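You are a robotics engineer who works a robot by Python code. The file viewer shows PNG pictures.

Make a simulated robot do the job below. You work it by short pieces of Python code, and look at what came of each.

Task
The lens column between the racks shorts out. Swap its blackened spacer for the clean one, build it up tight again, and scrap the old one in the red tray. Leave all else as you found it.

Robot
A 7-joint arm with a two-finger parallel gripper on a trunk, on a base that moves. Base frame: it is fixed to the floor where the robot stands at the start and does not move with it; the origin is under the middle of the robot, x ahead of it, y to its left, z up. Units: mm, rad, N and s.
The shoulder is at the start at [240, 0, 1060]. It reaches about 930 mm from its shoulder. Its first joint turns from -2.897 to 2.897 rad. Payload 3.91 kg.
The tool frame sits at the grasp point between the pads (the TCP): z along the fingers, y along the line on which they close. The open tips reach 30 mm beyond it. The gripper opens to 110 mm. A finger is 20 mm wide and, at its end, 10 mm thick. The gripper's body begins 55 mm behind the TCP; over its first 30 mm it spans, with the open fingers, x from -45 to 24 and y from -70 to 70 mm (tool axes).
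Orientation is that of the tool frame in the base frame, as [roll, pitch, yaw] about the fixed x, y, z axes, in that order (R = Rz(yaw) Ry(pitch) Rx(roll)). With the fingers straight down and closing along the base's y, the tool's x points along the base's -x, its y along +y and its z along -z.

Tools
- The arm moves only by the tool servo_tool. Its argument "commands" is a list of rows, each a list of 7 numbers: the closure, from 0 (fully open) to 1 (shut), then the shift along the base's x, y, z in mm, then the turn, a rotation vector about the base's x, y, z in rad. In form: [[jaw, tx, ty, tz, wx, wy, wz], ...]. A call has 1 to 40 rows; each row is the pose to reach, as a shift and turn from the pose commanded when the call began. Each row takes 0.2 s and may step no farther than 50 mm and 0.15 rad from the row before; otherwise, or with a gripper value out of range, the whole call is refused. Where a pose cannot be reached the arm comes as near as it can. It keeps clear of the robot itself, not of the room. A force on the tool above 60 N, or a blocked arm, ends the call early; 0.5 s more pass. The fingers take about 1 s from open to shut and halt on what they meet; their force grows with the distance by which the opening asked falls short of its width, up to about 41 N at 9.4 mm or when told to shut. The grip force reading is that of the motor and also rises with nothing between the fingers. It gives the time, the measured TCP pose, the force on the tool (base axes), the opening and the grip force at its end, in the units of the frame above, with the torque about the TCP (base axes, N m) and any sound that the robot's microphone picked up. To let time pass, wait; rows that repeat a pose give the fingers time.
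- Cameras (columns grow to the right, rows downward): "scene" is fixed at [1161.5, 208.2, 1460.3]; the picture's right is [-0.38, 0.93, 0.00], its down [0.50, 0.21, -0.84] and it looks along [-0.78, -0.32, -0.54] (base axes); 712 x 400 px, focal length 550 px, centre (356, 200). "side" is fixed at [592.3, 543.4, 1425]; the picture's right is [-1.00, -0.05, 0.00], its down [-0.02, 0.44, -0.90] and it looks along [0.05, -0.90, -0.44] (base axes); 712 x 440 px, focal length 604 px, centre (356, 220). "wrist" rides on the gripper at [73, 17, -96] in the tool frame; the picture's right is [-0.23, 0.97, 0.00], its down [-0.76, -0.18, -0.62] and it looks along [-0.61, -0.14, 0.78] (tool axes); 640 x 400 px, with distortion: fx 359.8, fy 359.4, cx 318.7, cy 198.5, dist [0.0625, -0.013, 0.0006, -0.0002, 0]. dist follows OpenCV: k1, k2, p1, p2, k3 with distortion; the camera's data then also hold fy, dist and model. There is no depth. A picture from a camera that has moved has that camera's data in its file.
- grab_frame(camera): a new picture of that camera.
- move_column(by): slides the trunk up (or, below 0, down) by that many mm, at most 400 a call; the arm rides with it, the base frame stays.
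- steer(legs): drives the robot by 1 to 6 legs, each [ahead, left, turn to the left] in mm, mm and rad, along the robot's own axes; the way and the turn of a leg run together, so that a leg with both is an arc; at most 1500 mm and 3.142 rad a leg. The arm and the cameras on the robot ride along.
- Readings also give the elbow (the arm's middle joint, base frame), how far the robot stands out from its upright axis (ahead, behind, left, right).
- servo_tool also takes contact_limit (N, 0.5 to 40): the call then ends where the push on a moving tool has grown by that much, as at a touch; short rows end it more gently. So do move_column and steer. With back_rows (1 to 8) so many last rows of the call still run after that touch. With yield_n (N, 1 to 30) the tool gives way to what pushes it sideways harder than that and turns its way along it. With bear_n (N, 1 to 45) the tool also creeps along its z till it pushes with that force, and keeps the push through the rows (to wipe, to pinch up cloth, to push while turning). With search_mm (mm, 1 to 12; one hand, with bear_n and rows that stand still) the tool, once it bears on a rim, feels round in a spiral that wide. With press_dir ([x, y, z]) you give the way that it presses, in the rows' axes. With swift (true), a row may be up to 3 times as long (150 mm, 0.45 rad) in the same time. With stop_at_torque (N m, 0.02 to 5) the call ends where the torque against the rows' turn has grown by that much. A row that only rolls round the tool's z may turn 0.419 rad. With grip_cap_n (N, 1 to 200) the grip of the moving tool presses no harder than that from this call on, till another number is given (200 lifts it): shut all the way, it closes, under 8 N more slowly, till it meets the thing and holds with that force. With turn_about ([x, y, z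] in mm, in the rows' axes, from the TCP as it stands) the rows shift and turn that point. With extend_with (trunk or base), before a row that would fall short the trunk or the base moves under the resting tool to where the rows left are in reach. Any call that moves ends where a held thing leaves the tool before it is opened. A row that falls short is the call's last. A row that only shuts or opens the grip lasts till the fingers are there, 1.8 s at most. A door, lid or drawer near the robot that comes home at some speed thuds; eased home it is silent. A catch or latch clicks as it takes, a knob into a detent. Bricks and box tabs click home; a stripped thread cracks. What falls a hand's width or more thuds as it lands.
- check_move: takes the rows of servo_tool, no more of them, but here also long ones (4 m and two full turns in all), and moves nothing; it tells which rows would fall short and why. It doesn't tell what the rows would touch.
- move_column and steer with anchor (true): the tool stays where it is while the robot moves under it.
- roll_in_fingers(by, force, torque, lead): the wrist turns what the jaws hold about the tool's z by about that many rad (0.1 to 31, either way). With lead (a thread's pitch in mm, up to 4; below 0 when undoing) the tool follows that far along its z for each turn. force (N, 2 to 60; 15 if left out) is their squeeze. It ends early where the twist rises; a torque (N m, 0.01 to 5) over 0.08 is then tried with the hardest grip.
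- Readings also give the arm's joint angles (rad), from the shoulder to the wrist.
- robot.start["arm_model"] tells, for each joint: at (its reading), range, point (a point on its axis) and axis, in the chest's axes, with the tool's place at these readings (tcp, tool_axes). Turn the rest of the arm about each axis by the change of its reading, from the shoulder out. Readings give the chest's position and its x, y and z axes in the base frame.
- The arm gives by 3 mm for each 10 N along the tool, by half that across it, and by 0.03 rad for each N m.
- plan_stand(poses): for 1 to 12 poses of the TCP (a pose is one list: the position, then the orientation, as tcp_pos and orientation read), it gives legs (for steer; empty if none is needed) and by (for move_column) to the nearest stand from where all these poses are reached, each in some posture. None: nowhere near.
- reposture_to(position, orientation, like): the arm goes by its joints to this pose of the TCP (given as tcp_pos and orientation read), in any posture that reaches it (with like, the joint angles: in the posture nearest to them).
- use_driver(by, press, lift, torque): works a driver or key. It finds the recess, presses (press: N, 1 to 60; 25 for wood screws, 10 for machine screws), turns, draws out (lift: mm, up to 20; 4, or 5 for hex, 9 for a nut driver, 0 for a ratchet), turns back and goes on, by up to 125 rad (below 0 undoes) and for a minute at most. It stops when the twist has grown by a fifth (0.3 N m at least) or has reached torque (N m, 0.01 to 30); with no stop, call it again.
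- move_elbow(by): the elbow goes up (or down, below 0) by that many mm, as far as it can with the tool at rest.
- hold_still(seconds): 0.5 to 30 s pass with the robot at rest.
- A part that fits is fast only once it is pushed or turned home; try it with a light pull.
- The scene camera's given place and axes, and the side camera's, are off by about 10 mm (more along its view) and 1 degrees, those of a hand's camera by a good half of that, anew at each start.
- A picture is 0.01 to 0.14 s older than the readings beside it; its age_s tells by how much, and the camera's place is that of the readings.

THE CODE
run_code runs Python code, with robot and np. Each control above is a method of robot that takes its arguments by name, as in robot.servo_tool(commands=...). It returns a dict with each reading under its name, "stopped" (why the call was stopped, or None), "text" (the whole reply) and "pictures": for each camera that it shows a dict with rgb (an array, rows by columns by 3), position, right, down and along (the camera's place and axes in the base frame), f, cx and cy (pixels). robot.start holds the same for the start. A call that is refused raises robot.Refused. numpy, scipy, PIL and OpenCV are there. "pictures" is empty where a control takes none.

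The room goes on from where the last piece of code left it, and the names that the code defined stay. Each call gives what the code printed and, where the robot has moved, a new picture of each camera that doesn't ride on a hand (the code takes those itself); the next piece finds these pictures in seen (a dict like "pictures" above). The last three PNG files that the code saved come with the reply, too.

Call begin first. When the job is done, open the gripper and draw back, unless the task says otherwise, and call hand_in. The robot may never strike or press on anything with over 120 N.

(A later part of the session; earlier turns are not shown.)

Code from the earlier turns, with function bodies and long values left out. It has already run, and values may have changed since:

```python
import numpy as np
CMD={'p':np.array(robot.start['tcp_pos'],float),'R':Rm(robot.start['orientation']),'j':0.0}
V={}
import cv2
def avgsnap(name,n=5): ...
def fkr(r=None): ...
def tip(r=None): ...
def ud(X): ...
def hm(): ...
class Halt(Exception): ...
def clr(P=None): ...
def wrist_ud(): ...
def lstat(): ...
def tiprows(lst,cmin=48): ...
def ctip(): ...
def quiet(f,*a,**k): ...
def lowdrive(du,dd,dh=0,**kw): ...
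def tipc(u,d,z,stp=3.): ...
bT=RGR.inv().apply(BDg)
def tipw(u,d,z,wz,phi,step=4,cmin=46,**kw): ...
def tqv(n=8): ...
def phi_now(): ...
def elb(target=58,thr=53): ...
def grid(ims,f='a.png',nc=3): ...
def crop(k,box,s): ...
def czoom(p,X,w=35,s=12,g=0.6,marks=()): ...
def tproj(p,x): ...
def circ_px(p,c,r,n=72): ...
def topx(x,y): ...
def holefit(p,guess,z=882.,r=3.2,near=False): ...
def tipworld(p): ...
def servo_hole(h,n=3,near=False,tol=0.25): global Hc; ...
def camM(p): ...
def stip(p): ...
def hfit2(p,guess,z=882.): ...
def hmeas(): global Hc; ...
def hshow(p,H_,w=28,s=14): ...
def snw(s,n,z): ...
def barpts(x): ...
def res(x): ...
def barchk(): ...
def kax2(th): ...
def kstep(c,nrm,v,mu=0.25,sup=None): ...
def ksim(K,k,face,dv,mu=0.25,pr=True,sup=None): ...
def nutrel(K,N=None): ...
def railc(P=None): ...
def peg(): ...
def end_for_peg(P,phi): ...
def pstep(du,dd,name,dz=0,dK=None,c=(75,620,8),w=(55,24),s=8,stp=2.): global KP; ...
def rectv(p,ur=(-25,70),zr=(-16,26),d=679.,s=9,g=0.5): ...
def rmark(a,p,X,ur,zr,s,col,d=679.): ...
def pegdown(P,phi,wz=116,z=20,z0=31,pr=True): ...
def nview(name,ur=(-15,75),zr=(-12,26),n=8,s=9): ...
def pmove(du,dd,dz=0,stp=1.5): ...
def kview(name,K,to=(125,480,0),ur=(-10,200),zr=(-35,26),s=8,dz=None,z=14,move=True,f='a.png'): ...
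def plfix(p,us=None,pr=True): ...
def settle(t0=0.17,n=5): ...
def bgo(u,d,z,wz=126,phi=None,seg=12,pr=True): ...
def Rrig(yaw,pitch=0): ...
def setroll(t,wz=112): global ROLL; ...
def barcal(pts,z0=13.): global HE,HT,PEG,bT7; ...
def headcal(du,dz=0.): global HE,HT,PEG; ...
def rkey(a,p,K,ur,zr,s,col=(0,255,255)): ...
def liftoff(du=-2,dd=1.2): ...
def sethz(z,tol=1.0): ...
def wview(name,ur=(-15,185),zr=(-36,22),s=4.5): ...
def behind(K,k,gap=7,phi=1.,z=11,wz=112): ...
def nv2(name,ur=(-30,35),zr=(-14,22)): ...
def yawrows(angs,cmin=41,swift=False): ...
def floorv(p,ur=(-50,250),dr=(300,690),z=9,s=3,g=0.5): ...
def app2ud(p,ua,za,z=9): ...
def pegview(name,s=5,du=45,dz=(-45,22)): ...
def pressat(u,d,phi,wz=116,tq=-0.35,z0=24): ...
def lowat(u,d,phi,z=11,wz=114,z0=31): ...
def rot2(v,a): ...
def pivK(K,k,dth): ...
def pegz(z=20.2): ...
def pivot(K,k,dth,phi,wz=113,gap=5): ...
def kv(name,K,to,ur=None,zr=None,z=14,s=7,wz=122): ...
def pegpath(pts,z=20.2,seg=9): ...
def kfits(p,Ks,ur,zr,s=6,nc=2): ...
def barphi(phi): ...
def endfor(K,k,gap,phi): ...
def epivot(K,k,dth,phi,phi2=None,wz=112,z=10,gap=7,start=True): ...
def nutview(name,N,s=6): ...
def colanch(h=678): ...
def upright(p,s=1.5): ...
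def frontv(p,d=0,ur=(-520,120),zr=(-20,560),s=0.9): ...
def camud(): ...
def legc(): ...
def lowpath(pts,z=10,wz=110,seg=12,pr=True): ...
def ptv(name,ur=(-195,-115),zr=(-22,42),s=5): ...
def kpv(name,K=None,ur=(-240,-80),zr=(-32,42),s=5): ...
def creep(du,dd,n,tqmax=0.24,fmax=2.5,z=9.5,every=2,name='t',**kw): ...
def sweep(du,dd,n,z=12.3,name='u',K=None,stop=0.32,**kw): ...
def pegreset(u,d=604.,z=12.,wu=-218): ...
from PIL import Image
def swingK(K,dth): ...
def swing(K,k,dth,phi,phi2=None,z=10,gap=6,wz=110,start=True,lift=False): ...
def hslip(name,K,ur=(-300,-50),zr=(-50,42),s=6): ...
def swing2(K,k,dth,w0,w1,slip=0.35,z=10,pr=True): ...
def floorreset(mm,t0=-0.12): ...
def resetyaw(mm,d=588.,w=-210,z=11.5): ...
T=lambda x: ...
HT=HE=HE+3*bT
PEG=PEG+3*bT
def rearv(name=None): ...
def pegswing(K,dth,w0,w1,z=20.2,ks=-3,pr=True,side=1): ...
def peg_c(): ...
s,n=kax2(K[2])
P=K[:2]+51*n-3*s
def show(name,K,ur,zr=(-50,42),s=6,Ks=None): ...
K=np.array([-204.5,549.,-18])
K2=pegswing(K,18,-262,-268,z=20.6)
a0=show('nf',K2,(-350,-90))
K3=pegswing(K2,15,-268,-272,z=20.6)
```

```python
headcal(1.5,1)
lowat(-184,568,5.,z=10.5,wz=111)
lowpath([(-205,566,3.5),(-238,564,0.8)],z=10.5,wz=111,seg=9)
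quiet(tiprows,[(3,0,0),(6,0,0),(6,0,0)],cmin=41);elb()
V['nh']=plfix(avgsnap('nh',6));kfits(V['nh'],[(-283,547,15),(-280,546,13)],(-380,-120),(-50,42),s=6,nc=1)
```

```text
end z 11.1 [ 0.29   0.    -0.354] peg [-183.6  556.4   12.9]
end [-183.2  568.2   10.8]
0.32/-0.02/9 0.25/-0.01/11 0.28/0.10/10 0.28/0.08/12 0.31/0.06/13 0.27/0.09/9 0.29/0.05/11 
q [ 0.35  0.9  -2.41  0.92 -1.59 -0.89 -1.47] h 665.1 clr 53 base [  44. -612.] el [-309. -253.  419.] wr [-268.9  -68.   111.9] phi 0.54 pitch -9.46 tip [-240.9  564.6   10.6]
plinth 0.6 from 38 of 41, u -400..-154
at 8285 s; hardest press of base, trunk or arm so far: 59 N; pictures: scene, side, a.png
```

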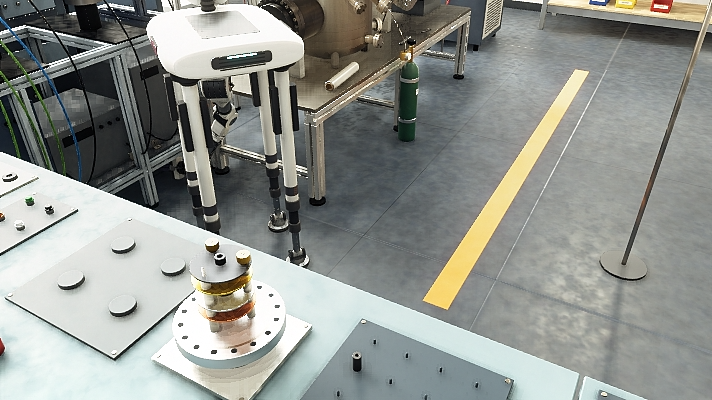

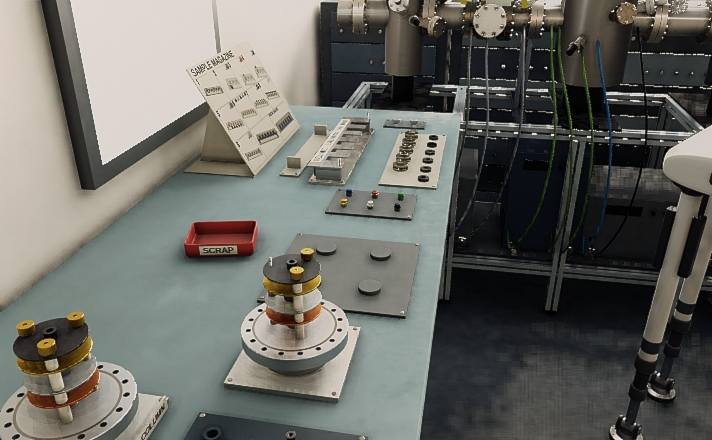

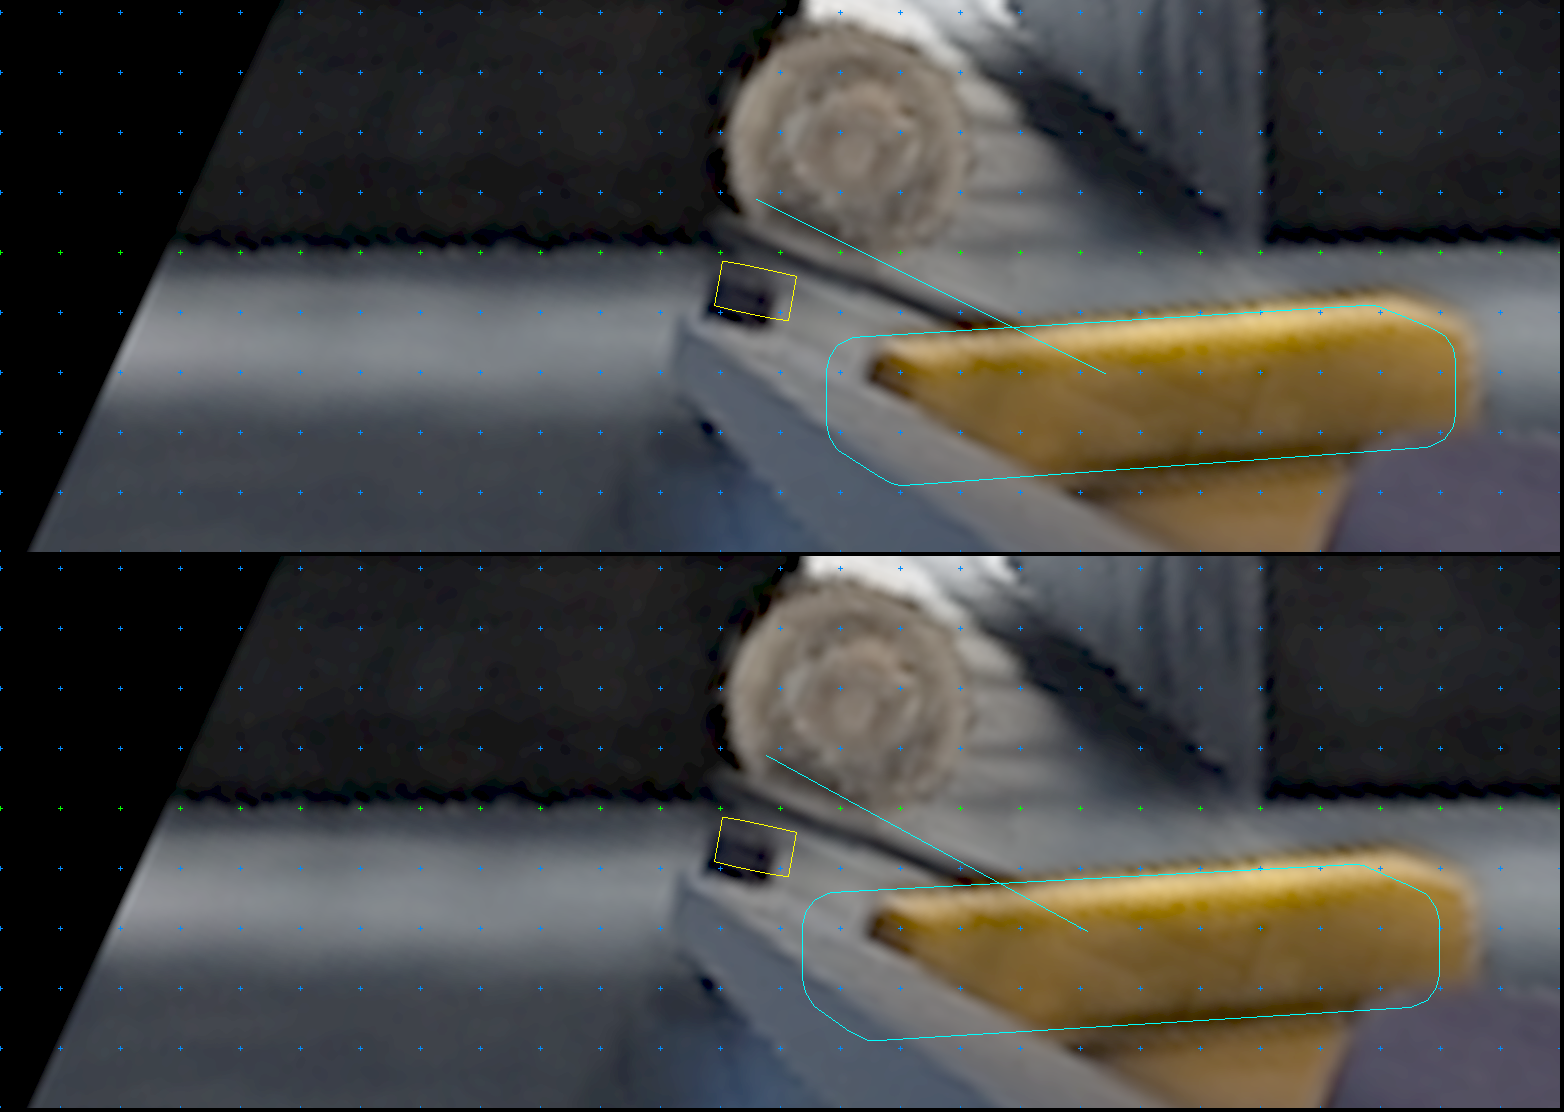

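```python
headcal(1.5,-1.5)
def phi_for(u,w): return phi_now()+((u-ctip()[0])-(w-wrist_ud()[0]))/11.
def ppull(K,k,dist,w=-266,gap=5,dirv=None,z=20.2):
    s,n=kax2(K[2]);P=K[:2]+k*n+14*s;P0=P+gap*s;dv=-s if dirv is None else np.array(dirv,float)/np.linalg.norm(dirv)
    pegdown(P0,phi_for(P0[0],w),wz=111,z=22);sethz(z);elb();pegpath([P0,P,P+dist*dv],z=z);liftoff(*(2.5*s));elb();lstat()
K=np.array([-287,548.,19])
ppull(K,-3,19)
K2=np.r_[K[:2]-18*kax2(19)[0],17.5]
p=kv('ni',K2,(-225,500,phi_for(-225,-262)),ur=(-380,-170),zr=(-55,45),z=12,wz=118);lstat();print(K2)
```

```text
peg [-284.6  569.6   27. ] wanted [-283.7  566.9] end z 25.2 [0.312 0.015 0.414] clr 46 rail 82
end z 20.2 [0.302 0.01  0.826] peg [-284.3  569.2   22.1]
0.28/0.04/19.1 0.16/0.00/21.0 0.11/0.08/19.6 0.31/-0.01/22.1 
peg [-294.5  546.2   24.2]
q [ 0.39  0.89 -2.41  0.94 -1.54 -0.94 -1.52] h 664.9 clr 52 base [  44. -612.] el [-315. -262.  418.] wr [-273.5  -75.9  111.4] phi -3.86 pitch -7.08 tip [-292.5  560.7   35.3]
plinth -0.9 from 37 of 45, u -400..-154
cam [-176.3  -33.3  137.3] ur [-380 -170] zr [-55  45] s 7.00
q [ 0.55  0.94 -2.52  1.17 -1.6  -0.92 -1.62] h 666.3 clr 55 base [  44. -612.] el [-346. -299.  429.] wr [-263.5 -130.7  118.3] phi 1.30 pitch -9.64 tip [-225.3  500.9   13.7]
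[-292.86022678  530.98066564   17.5       ]
at 8326 s; hardest press of base, trunk or arm so far: 59 N; pictures: scene, side, a.png
```

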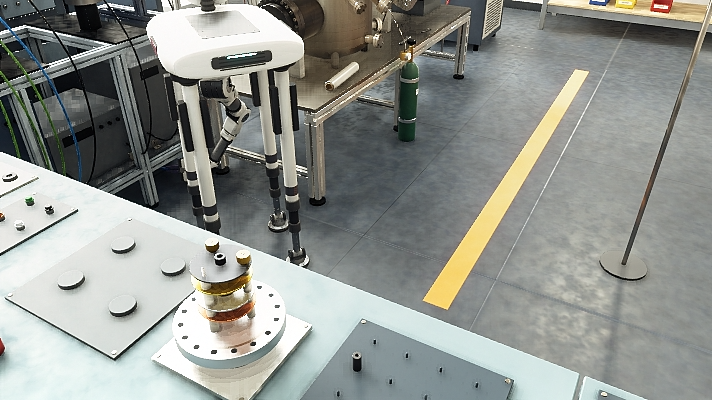

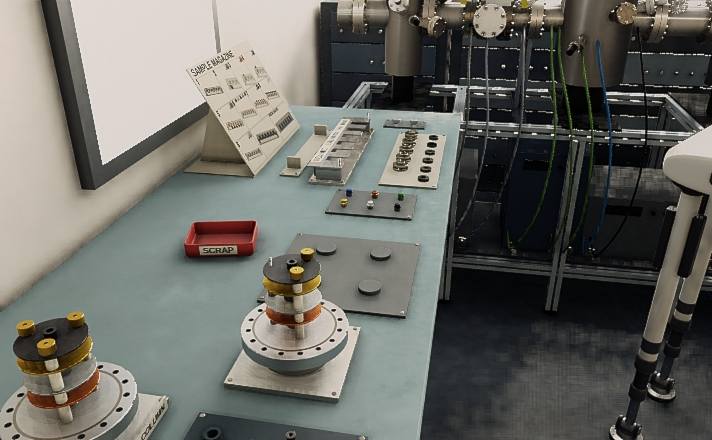

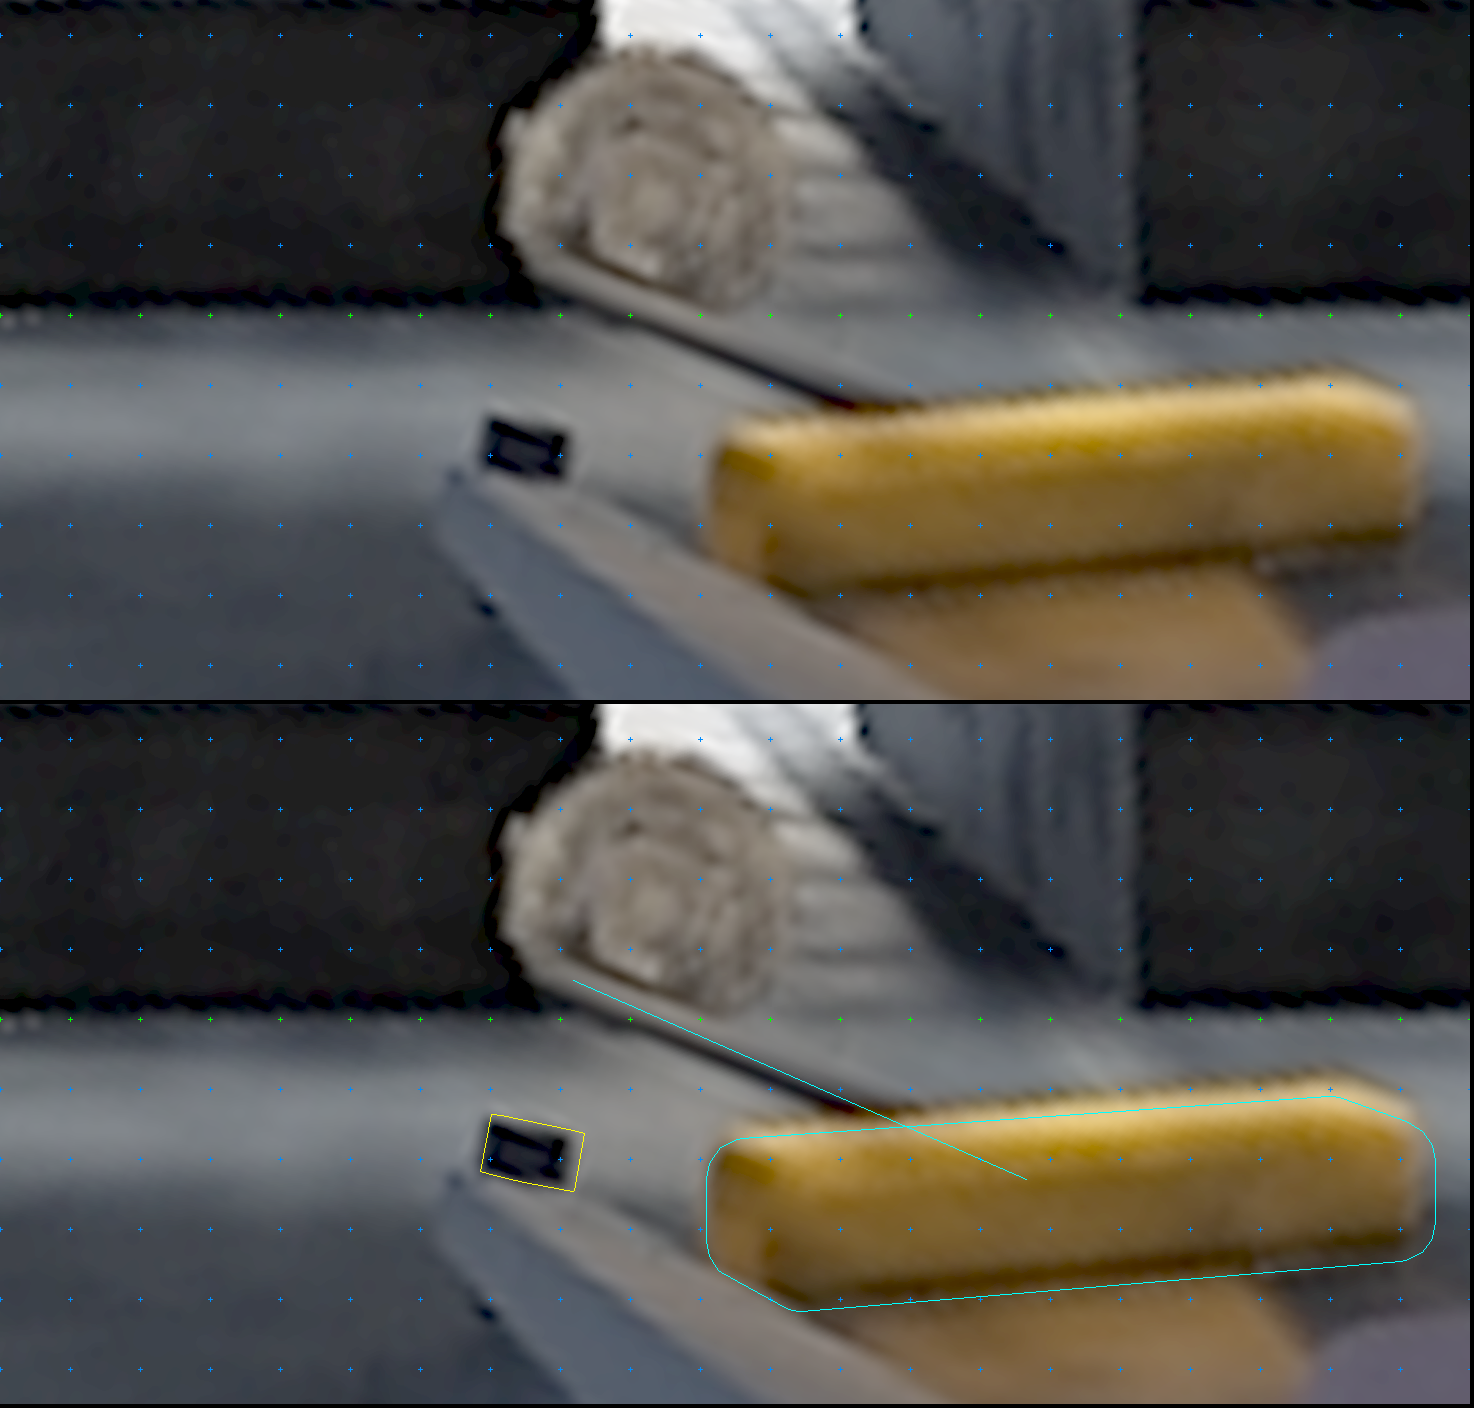

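```python
c=ctip();quiet(tipc,c[0],c[1]+20,31);elb();print(clr())
quiet(lowdrive,24,0,contact_limit=15);elb();lstat();print(legc())
K=np.array([-292.5,538.,19.5])
ppull(K,-11,19,w=-250,gap=4,z=20.6)
K2=np.array([-297,525.,11])
p=kv('nj',K2,(-215,515,phi_for(-215,-245)),ur=(-380,-170),zr=(-55,45),z=12,wz=118);lstat();print(K2)
```

```text
52.20857516397908
q [ 0.49  0.92 -2.48  1.1  -1.61 -0.92 -1.58] h 666.8 clr 52 base [  67. -605.] el [-312. -283.  428.] wr [-241.3 -108.2  118.7] phi 1.22 pitch -8.34 tip [-203.8  525.7   28.4]
103.21376313096849
peg [-295.3  561.8   20.8] wanted [-296.9  558.6] end z 18.8 [ 0.284 -0.01  -0.108] clr 43 rail 87
end z 19.7 [ 0.289 -0.02   0.907] peg [-295.4  562.5   21.6]
0.32/0.02/19.1 0.30/0.03/21.5 0.26/0.05/20.7 0.30/0.06/20.7 
peg [-303.1  540.    22.6]
q [ 0.37  0.92 -2.48  0.95 -1.41 -1.   -1.55] h 666.1 clr 54 base [  67. -605.] el [-295. -255.  427.] wr [-254.7  -82.9  111. ] phi -6.60 pitch -6.97 tip [-304.2  552.2   35.9]
plinth -0.1 from 56 of 59, u -400..-145
cam [-159.7  -19.6  136.9] ur [-380 -170] zr [-55  45] s 7.00
q [ 0.5   0.94 -2.5   1.11 -1.58 -0.92 -1.58] h 665.2 clr 52 base [  67. -605.] el [-315. -285.  429.] wr [-246.  -116.2  117. ] phi 0.64 pitch -9.76 tip [-215.   515.6   11.1]
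[-297.  525.   11.]
at 8377 s; hardest press of base, trunk or arm so far: 59 N; pictures: scene, side, a.png
```

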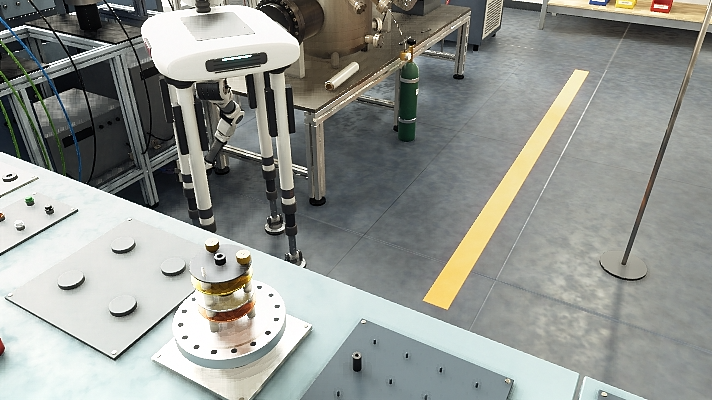

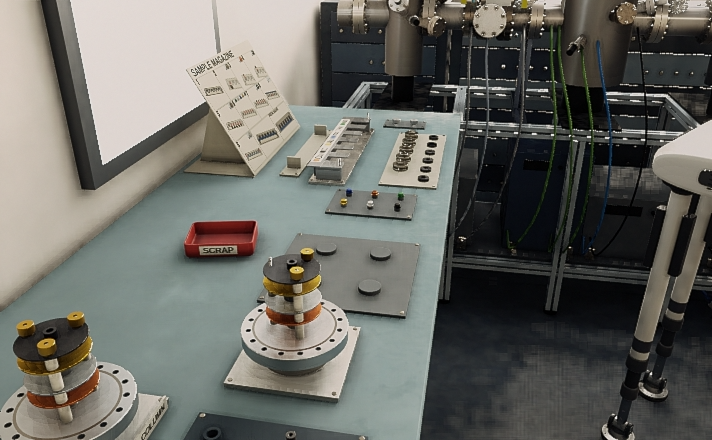

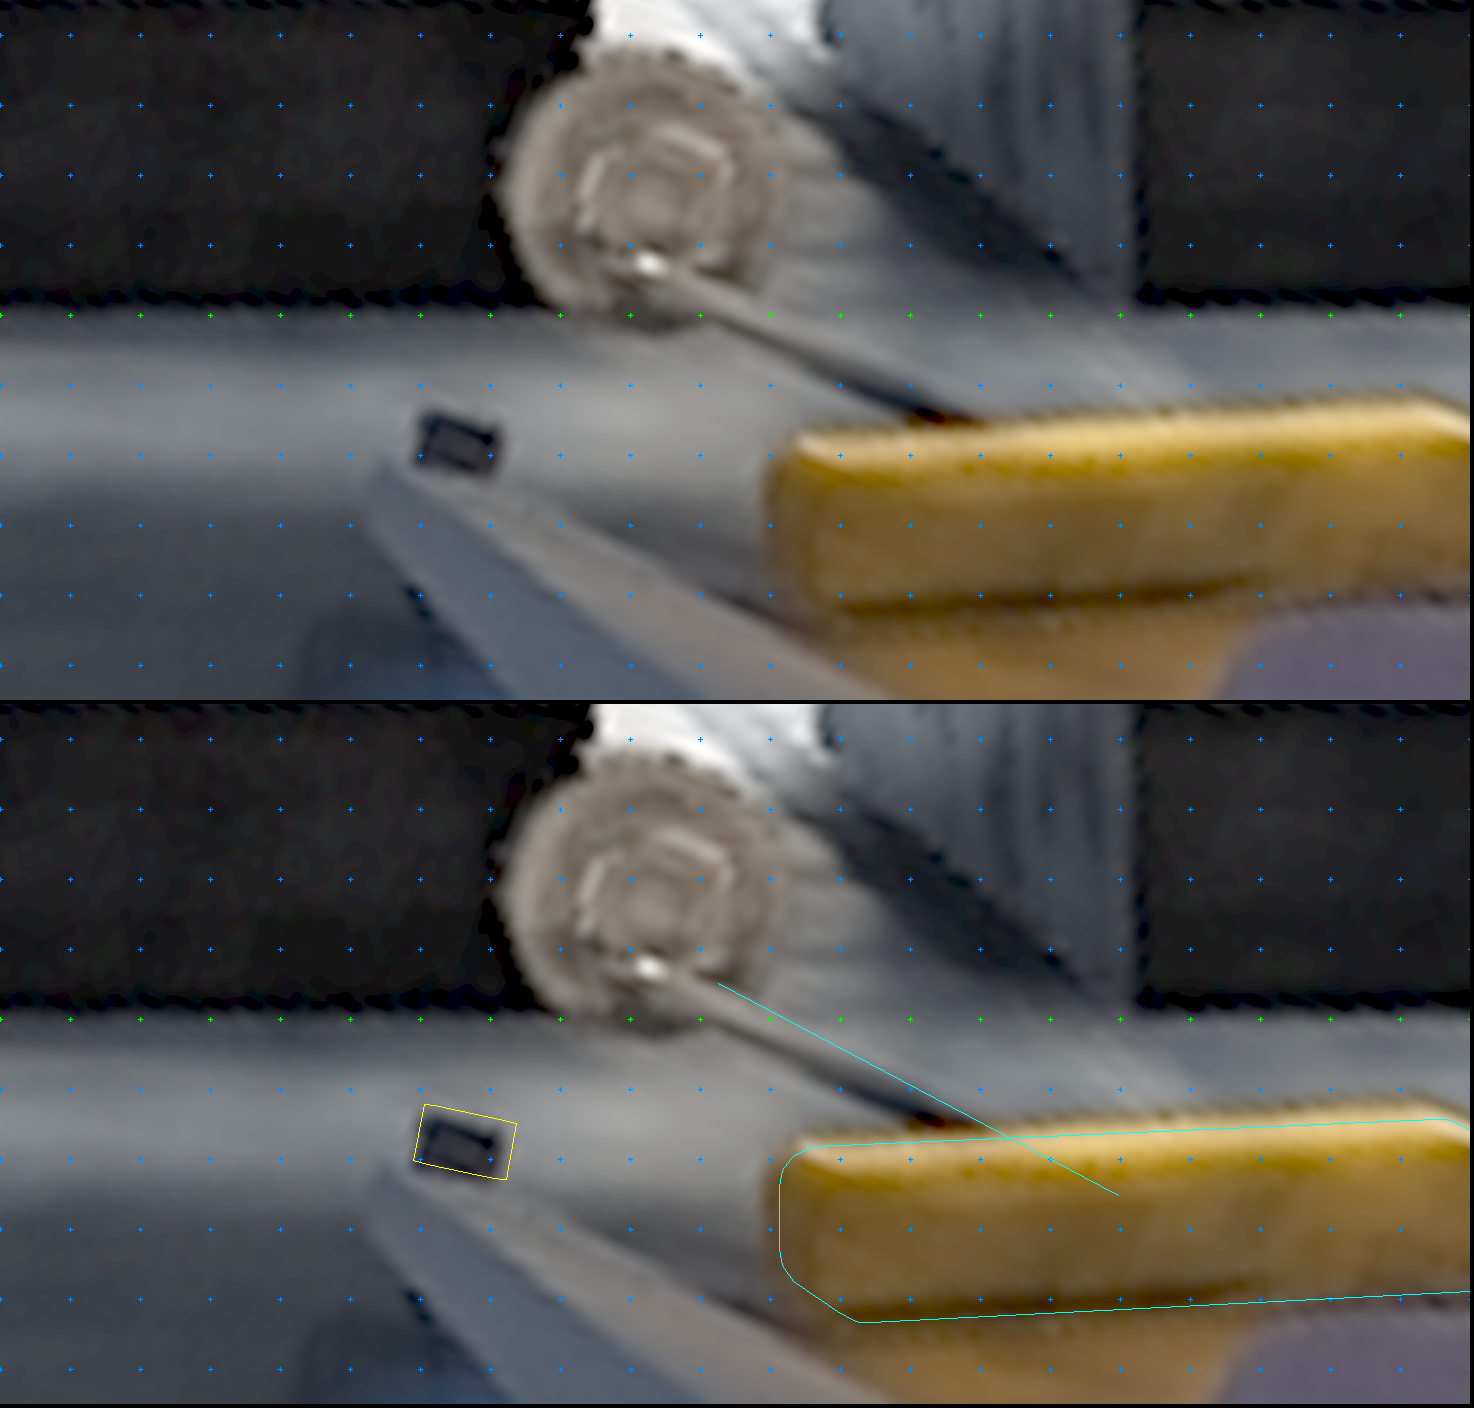

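```python
lowpath([(-232,548,phi_for(-232,-248)),(-242,548,phi_for(-242,-250))],z=10.5,wz=114,pr=False)
ims=[ptv('k0',ur=(-310,-220),zr=(-18,48),s=6)]
for i in range(3):
    quiet(tiprows,[(-1.7,0,0),(-3.4,0,0),(-3.4,0,0)],cmin=41);print(tqv(1),ud(tip()).round(1));elb();ims.append(ptv('k%d'%(i+1),ur=(-310,-220),zr=(-18,48),s=6))
grid(ims,nc=2);print(ud(V['k3']['position']))
```

```text
q [ 0.4   0.92 -2.46  0.99 -1.53 -0.92 -1.52] h 666.2 clr 53 base [  67. -605.] el [-298. -261.  426.] wr [-250.4  -84.3  114. ] phi -1.37 pitch -9.44 tip [-241.6  548.8   11.7]
[ 0.277 -0.03  -0.176] [-245.9  549.2   10.1]
[0.28 0.06 0.96] [-248.9  548.3   13.3]
[0.33  0.09  0.476] [-253.1  548.3   11. ]
[-177.19225732   16.37449073  131.7       ]
at 8396 s; hardest press of base, trunk or arm so far: 59 N; pictures: scene, side, a.png
```

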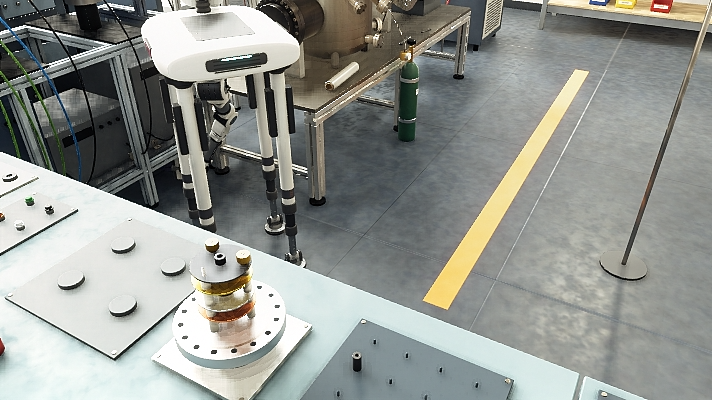

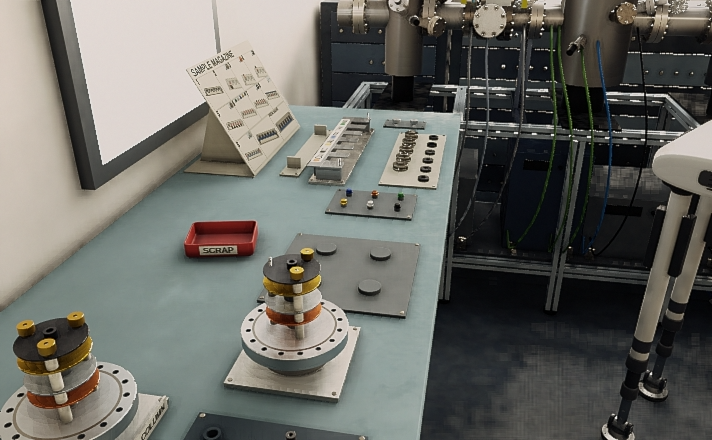

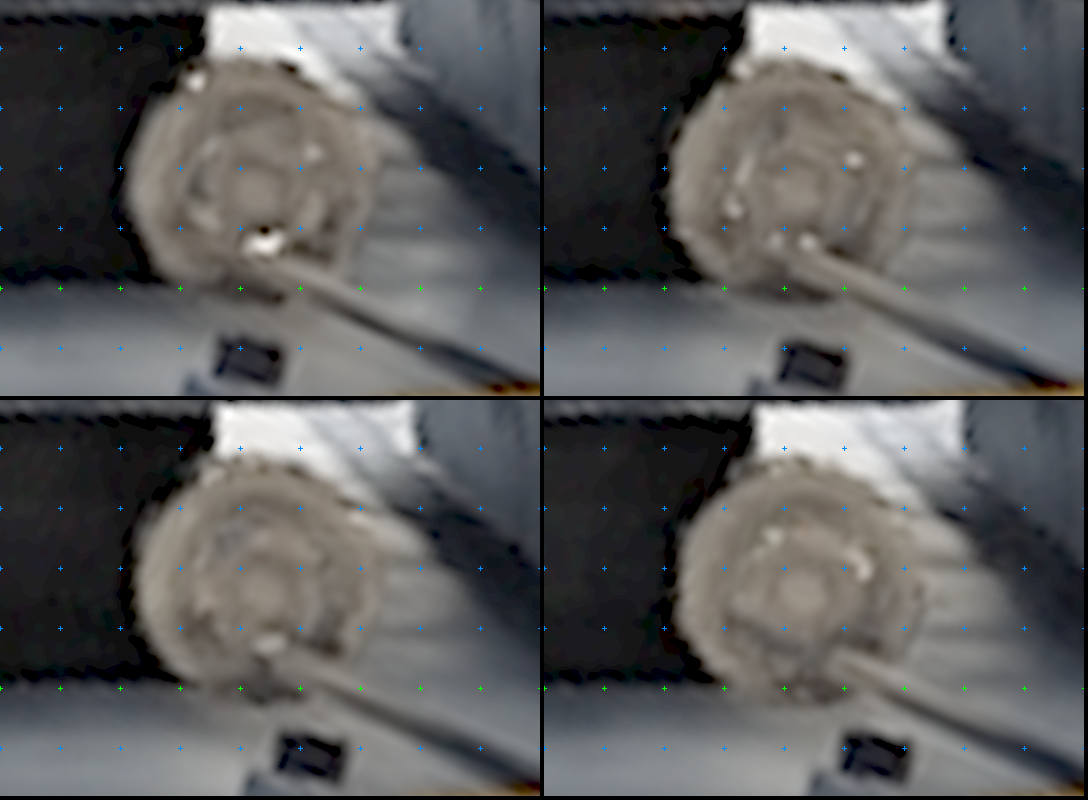

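```python
quiet(tiprows,[(-1.7,0,0),(-3.4,0,0),(-3.4,0,0)],cmin=41);print(tqv(1),ud(tip()).round(1));elb();a0=ptv('k4',ur=(-310,-220),zr=(-18,48),s=6)
quiet(tiprows,[(2,0,0),(5,-3,0),(6,-10,0),(6,-10,0)],cmin=41);elb()
lowpath([(-248,505,phi_for(-248,-245))],z=11,wz=114,pr=False)
K=np.array([-303.,529,13.5])
V['k5']=plfix(avgsnap('k5',6));a=rectv(V['k5'],(-390,-220),(-55,48),s=6);b=rkey(a.copy(),V['k5'],K,(-390,-220),(-55,48),6);b[:a0.shape[0]//1,-a0.shape[1]//2-1:]=b[:a0.shape[0],-a0.shape[1]//2-1:];grid([b,a0],nc=1);print(ud(V['k5']['position']))
```

```text
[0.26  0.09  0.729] [-258.   547.8   10.4]

q [ 0.52  0.94 -2.53  1.12 -1.52 -0.96 -1.61] h 664.9 clr 51 base [  67. -605.] el [-317. -290.  428.] wr [-247.4 -125.9  113.9] phi -2.19 pitch -9.38 tip [-247.6  507.4   12.2]
plinth -0.1 from 36 of 38, u -400..-187
[-165.67001095  -24.11819797  133.2       ]
at 8408 s; hardest press of base, trunk or arm so far: 59 N; pictures: scene, side, a.png
```

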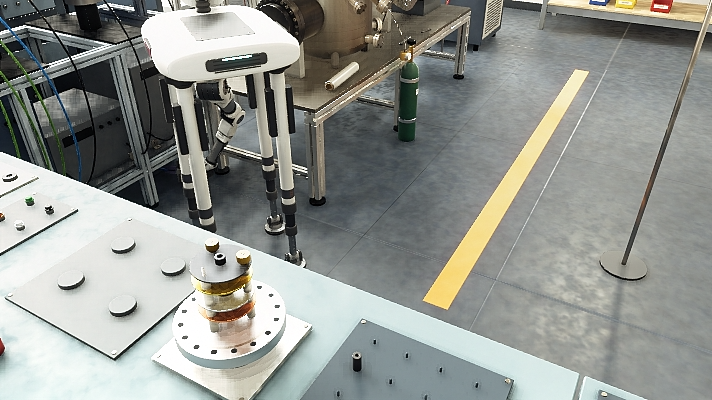

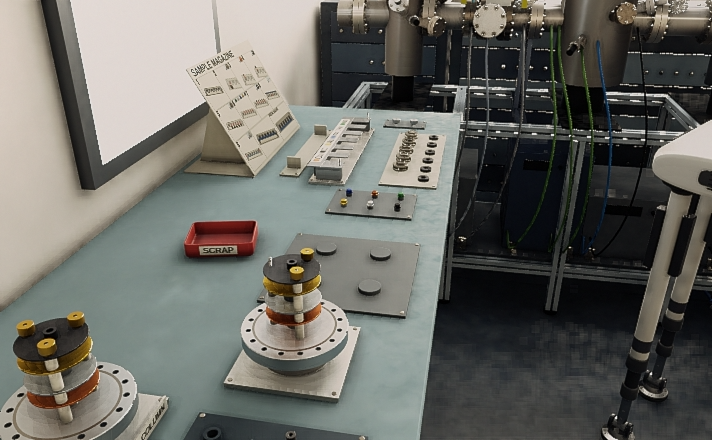

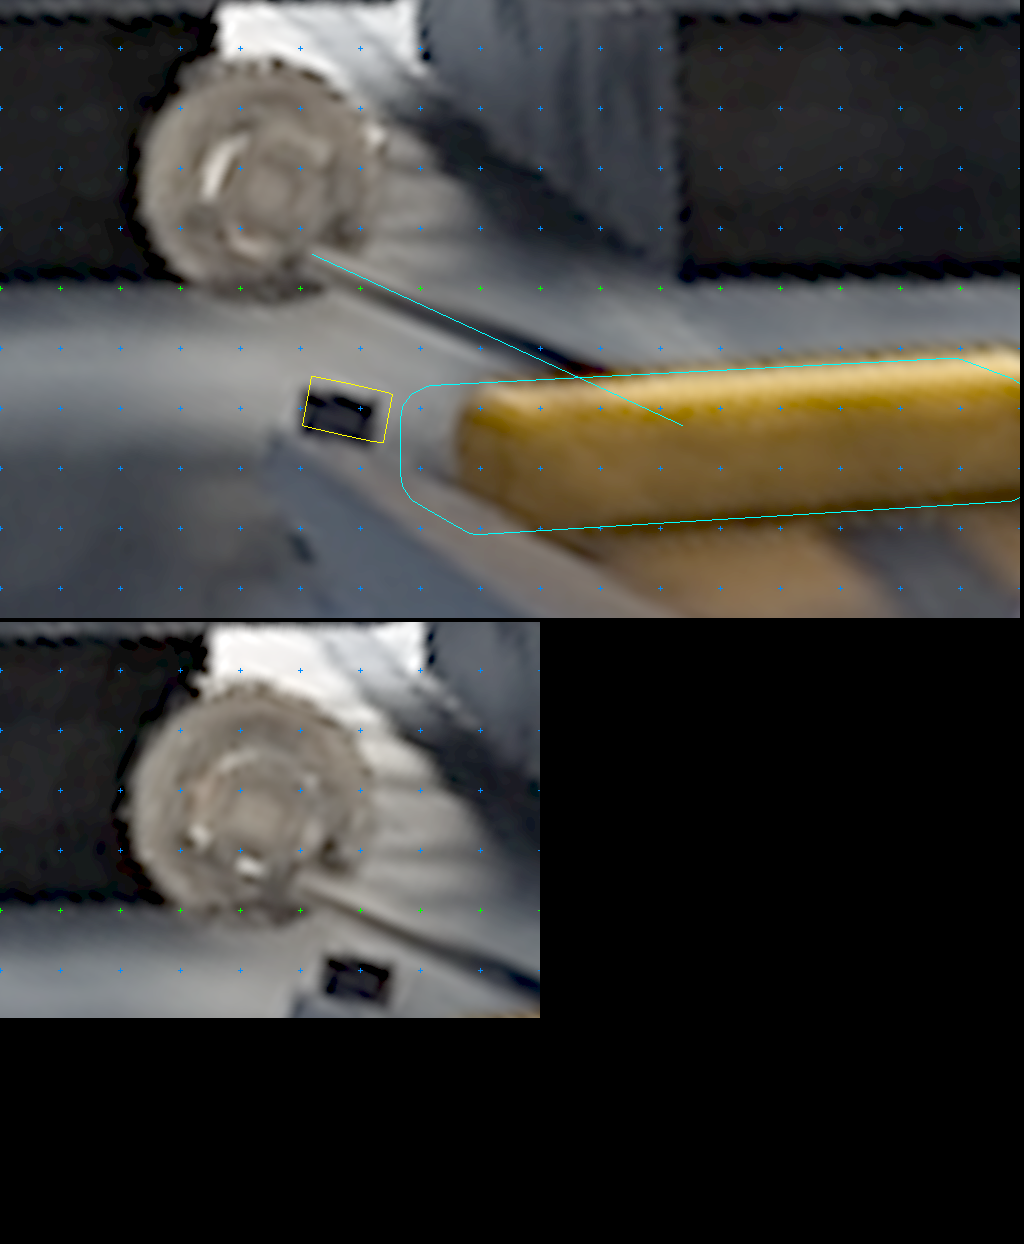

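```python
K=np.array([-309.,531,16.5]);ph=phi_for(-315,-248);E=endfor(K,3,7,ph-4);print(E,ph)
lowpath([(-262,500,phi_for(-262,-246)),(E[0],E[1]-4,ph),(E[0],E[1],ph)],z=10.5,wz=113,pr=False)
ims=creep(0.2,3.0,6,tqmax=0.25,every=1,ur=(-320,-220),zr=(-18,48),s=5)
grid(ims,nc=3);lstat()
```

```text
[-318.04225111  514.2544343 ] -8.505445362033138

q [ 0.45  0.95 -2.54  1.08 -1.35 -1.01 -1.64] h 664.1 clr 54 base [  67. -605.] el [-312. -273.  430.] wr [-249.7 -114.   113.7] phi -8.50 pitch -9.33 tip [-319.6  515.6   12.6]
[-320.7  517.5   11. ] [ 0.328 -0.02  -0.587]
[-319.3  520.4   10.4] [ 0.32  -0.015 -0.027]
[-320.2  522.6    9.2] [ 0.33  -0.01  -0.362]
[-319.   526.3    9.6] [ 0.306 -0.025 -0.36 ]
[-318.5  530.2   10.5] [ 0.304 -0.01   0.843]
[-318.   531.8    8.9] [ 0.305 -0.01   0.293]
q [ 0.44  0.93 -2.48  1.04 -1.39 -0.96 -1.63] h 660.1 clr 48 base [  67. -605.] el [-306. -271.  422.] wr [-247.   -97.5  110.6] phi -8.60 pitch -9.39 tip [-318.   531.8    8.9]
at 8442 s; hardest press of base, trunk or arm so far: 59 N; pictures: scene, side, a.png
```

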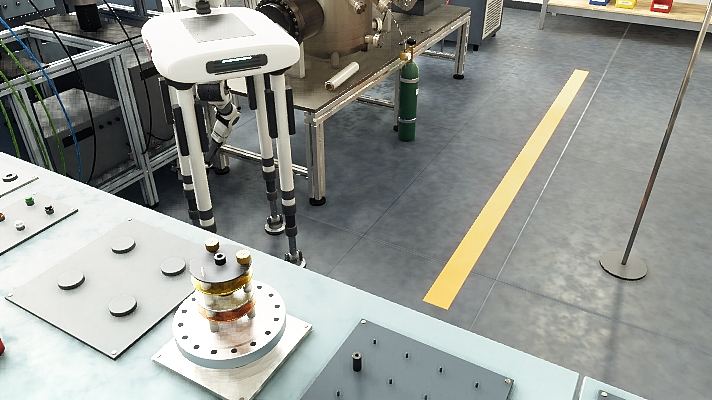

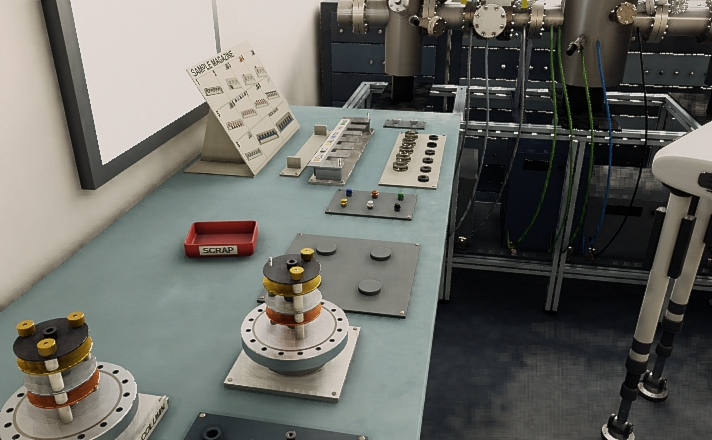

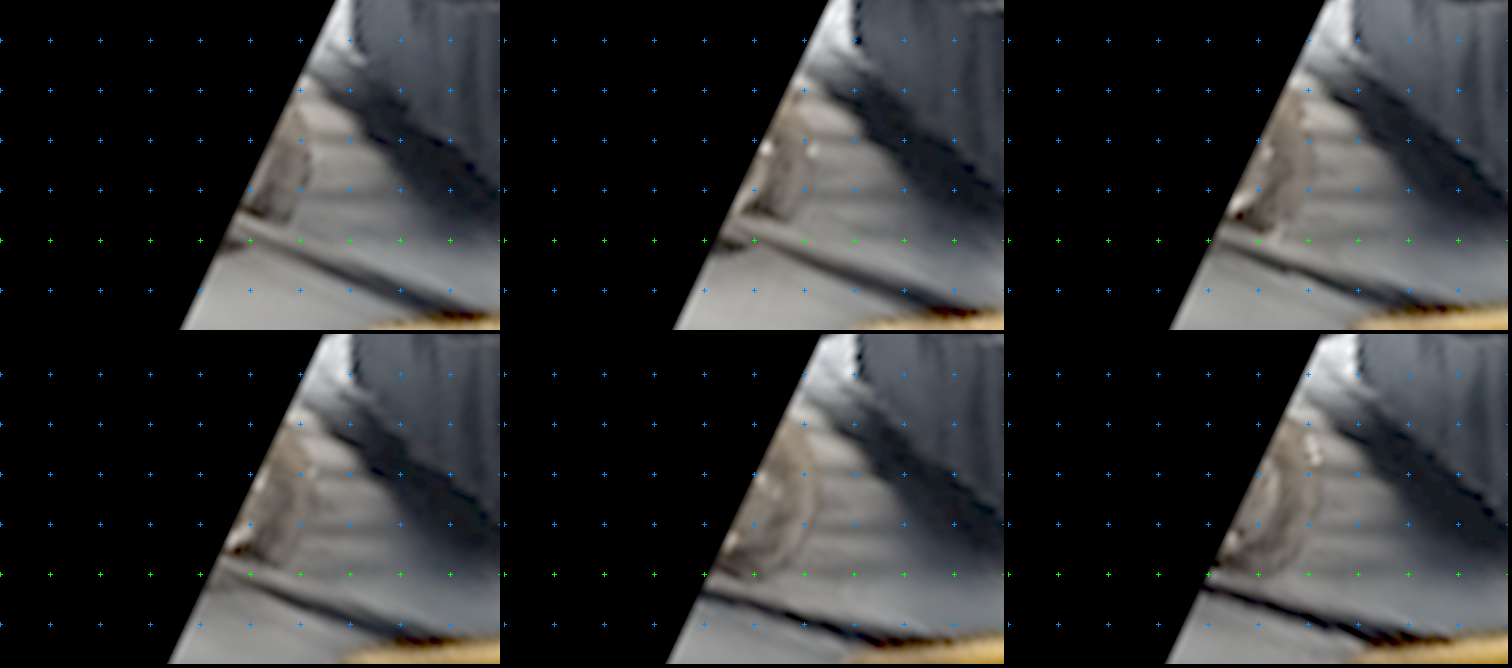

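```python
quiet(tiprows,[(0,-3,0),(0,-8,1),(0,-8,1)],cmin=41);elb();colanch(676)
p=kv('nk',np.array([-305,538,21.]),(-235,512,phi_for(-235,-245)),ur=(-390,-180),zr=(-55,45),z=12,wz=118); lstat()
```

```text
q [ 0.44  0.89 -2.47  0.99 -1.42 -0.96 -1.6 ] h 675.3 clr 52 base [  67. -605.] el [-297. -275.  426.] wr [-246.8 -103.4  110.8] phi -8.63 pitch -9.50 tip [-318.1  525.7    7.8]
plinth 0.5 from 31 of 32, u -400..-169
cam [-162.4  -18.7  135.3] ur [-390 -180] zr [-55  45] s 7.00
q [ 0.48  0.92 -2.52  1.07 -1.54 -0.96 -1.58] h 675.5 clr 56 base [  67. -605.] el [-308. -281.  433.] wr [-245.9 -119.4  116.2] phi -1.30 pitch -9.53 tip [-236.4  513.5   12.8]
at 8462 s; hardest press of base, trunk or arm so far: 59 N; pictures: scene, side, a.png
```

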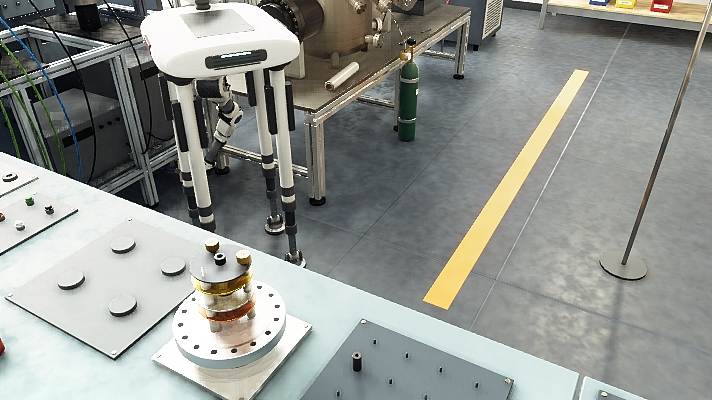

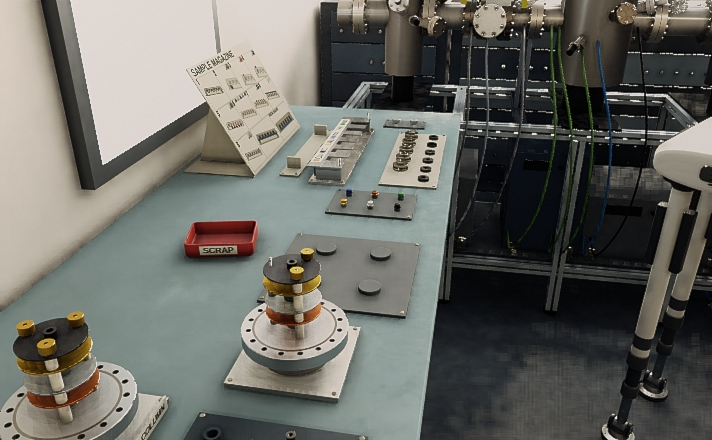

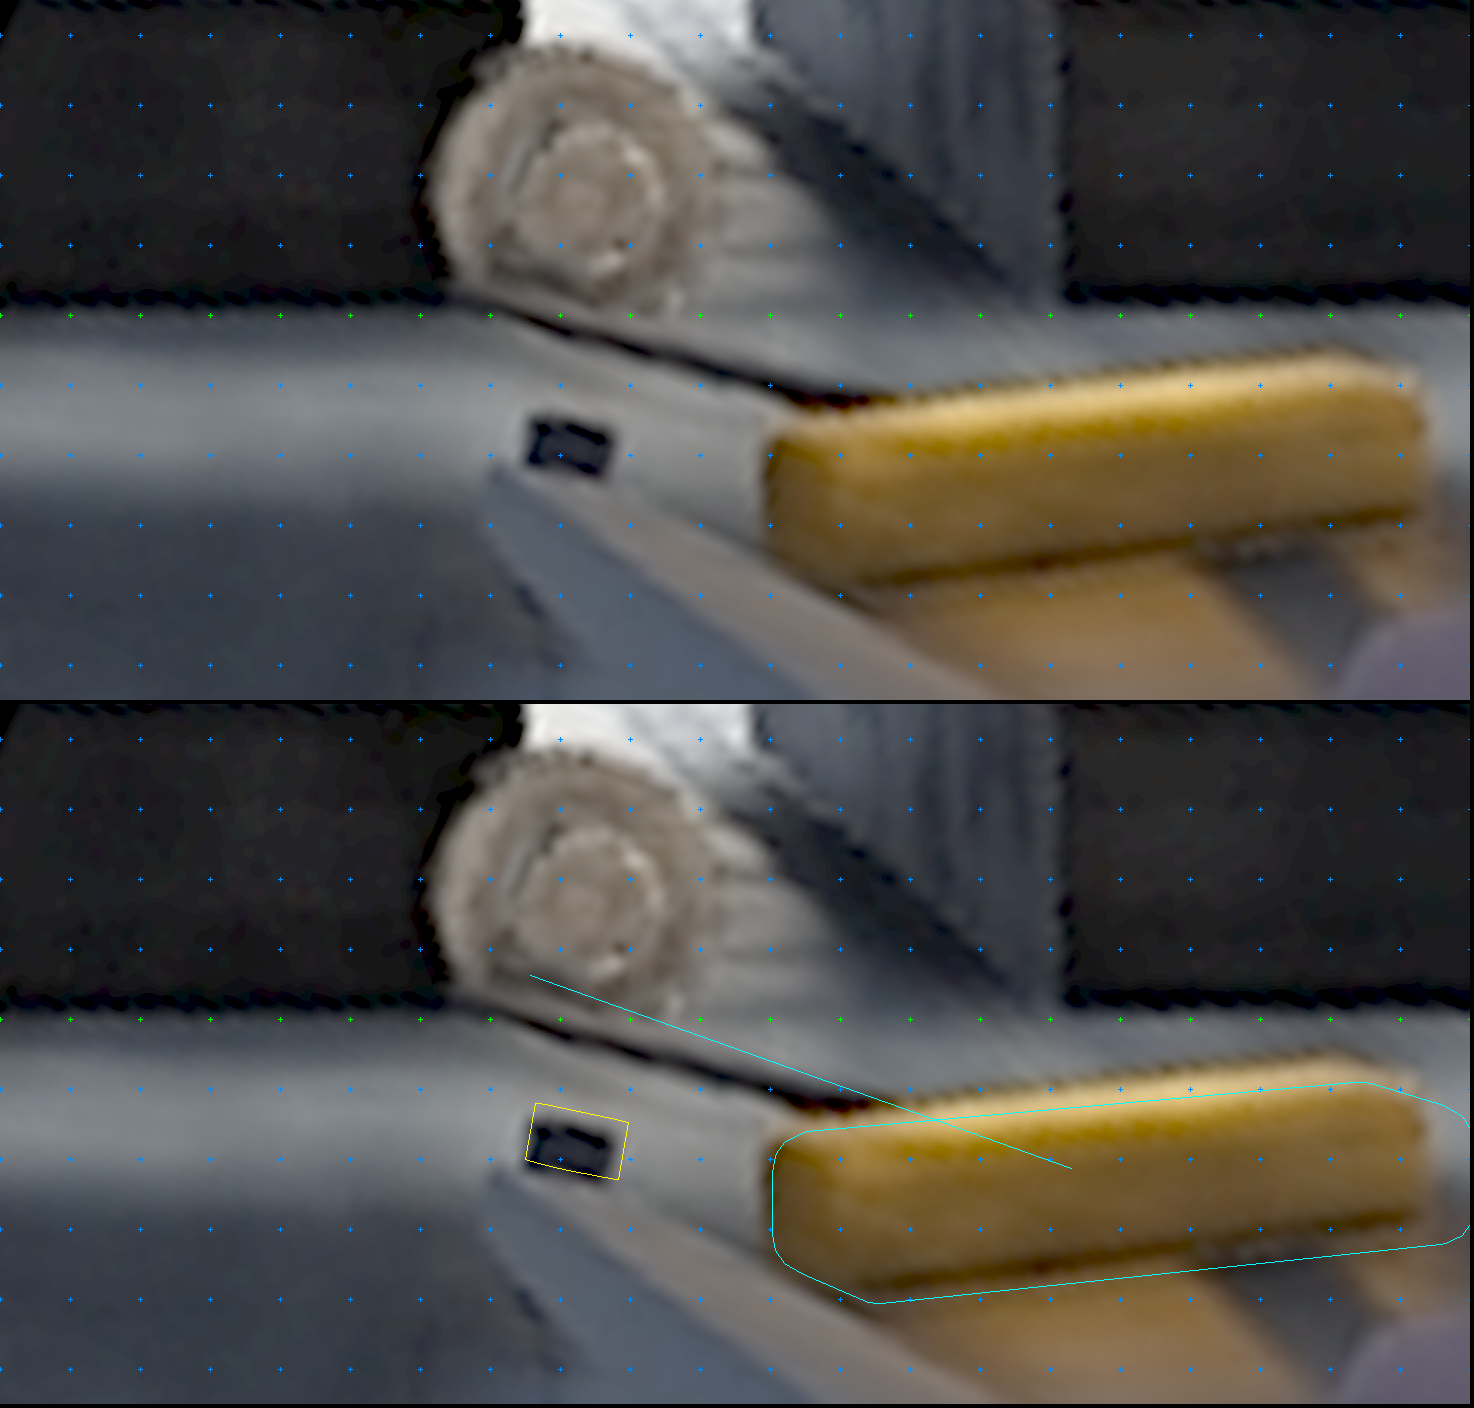

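```python
K=np.array([-304.5,547,26.5])
ppull(K,-25,25,w=-248,gap=4,z=20.8,dirv=(-0.1,-1))
p=kv('nl',np.array([-304,533,17.]),(-235,510,phi_for(-235,-245)),ur=(-390,-180),zr=(-55,45),z=12,wz=118);lstat()
```

```text
peg [-319.3  578.    25.5] wanted [-318.8  574.3] end z 23.7 [ 0.319 -0.02   0.717] clr 44 rail 73
end z 19.9 [0.322 0.03  0.455] peg [-318.6  577.9   21.8]
0.32/-0.02/20.4 0.26/-0.03/20.6 0.23/0.04/21.5 0.31/0.01/21.1 
peg [-326.7  548.8   23.2]
q [ 0.3   0.88 -2.46  0.84 -1.36 -1.   -1.52] h 675.1 clr 54 base [  67. -605.] el [-272. -243.  425.] wr [-251.9  -70.4  110.3] phi -8.82 pitch -6.99 tip [-325.9  562.2   35.1]
plinth -1.3 from 45 of 49, u -400..-169
cam [-163.3  -20.3  135.4] ur [-390 -180] zr [-55  45] s 7.00
q [ 0.49  0.93 -2.53  1.09 -1.54 -0.96 -1.58] h 671.6 clr 56 base [  67. -605.] el [-313. -283.  432.] wr [-246.9 -122.5  115.7] phi -1.15 pitch -9.71 tip [-235.6  510.1   10.4]
at 8511 s; hardest press of base, trunk or arm so far: 59 N; pictures: scene, side, a.png
```

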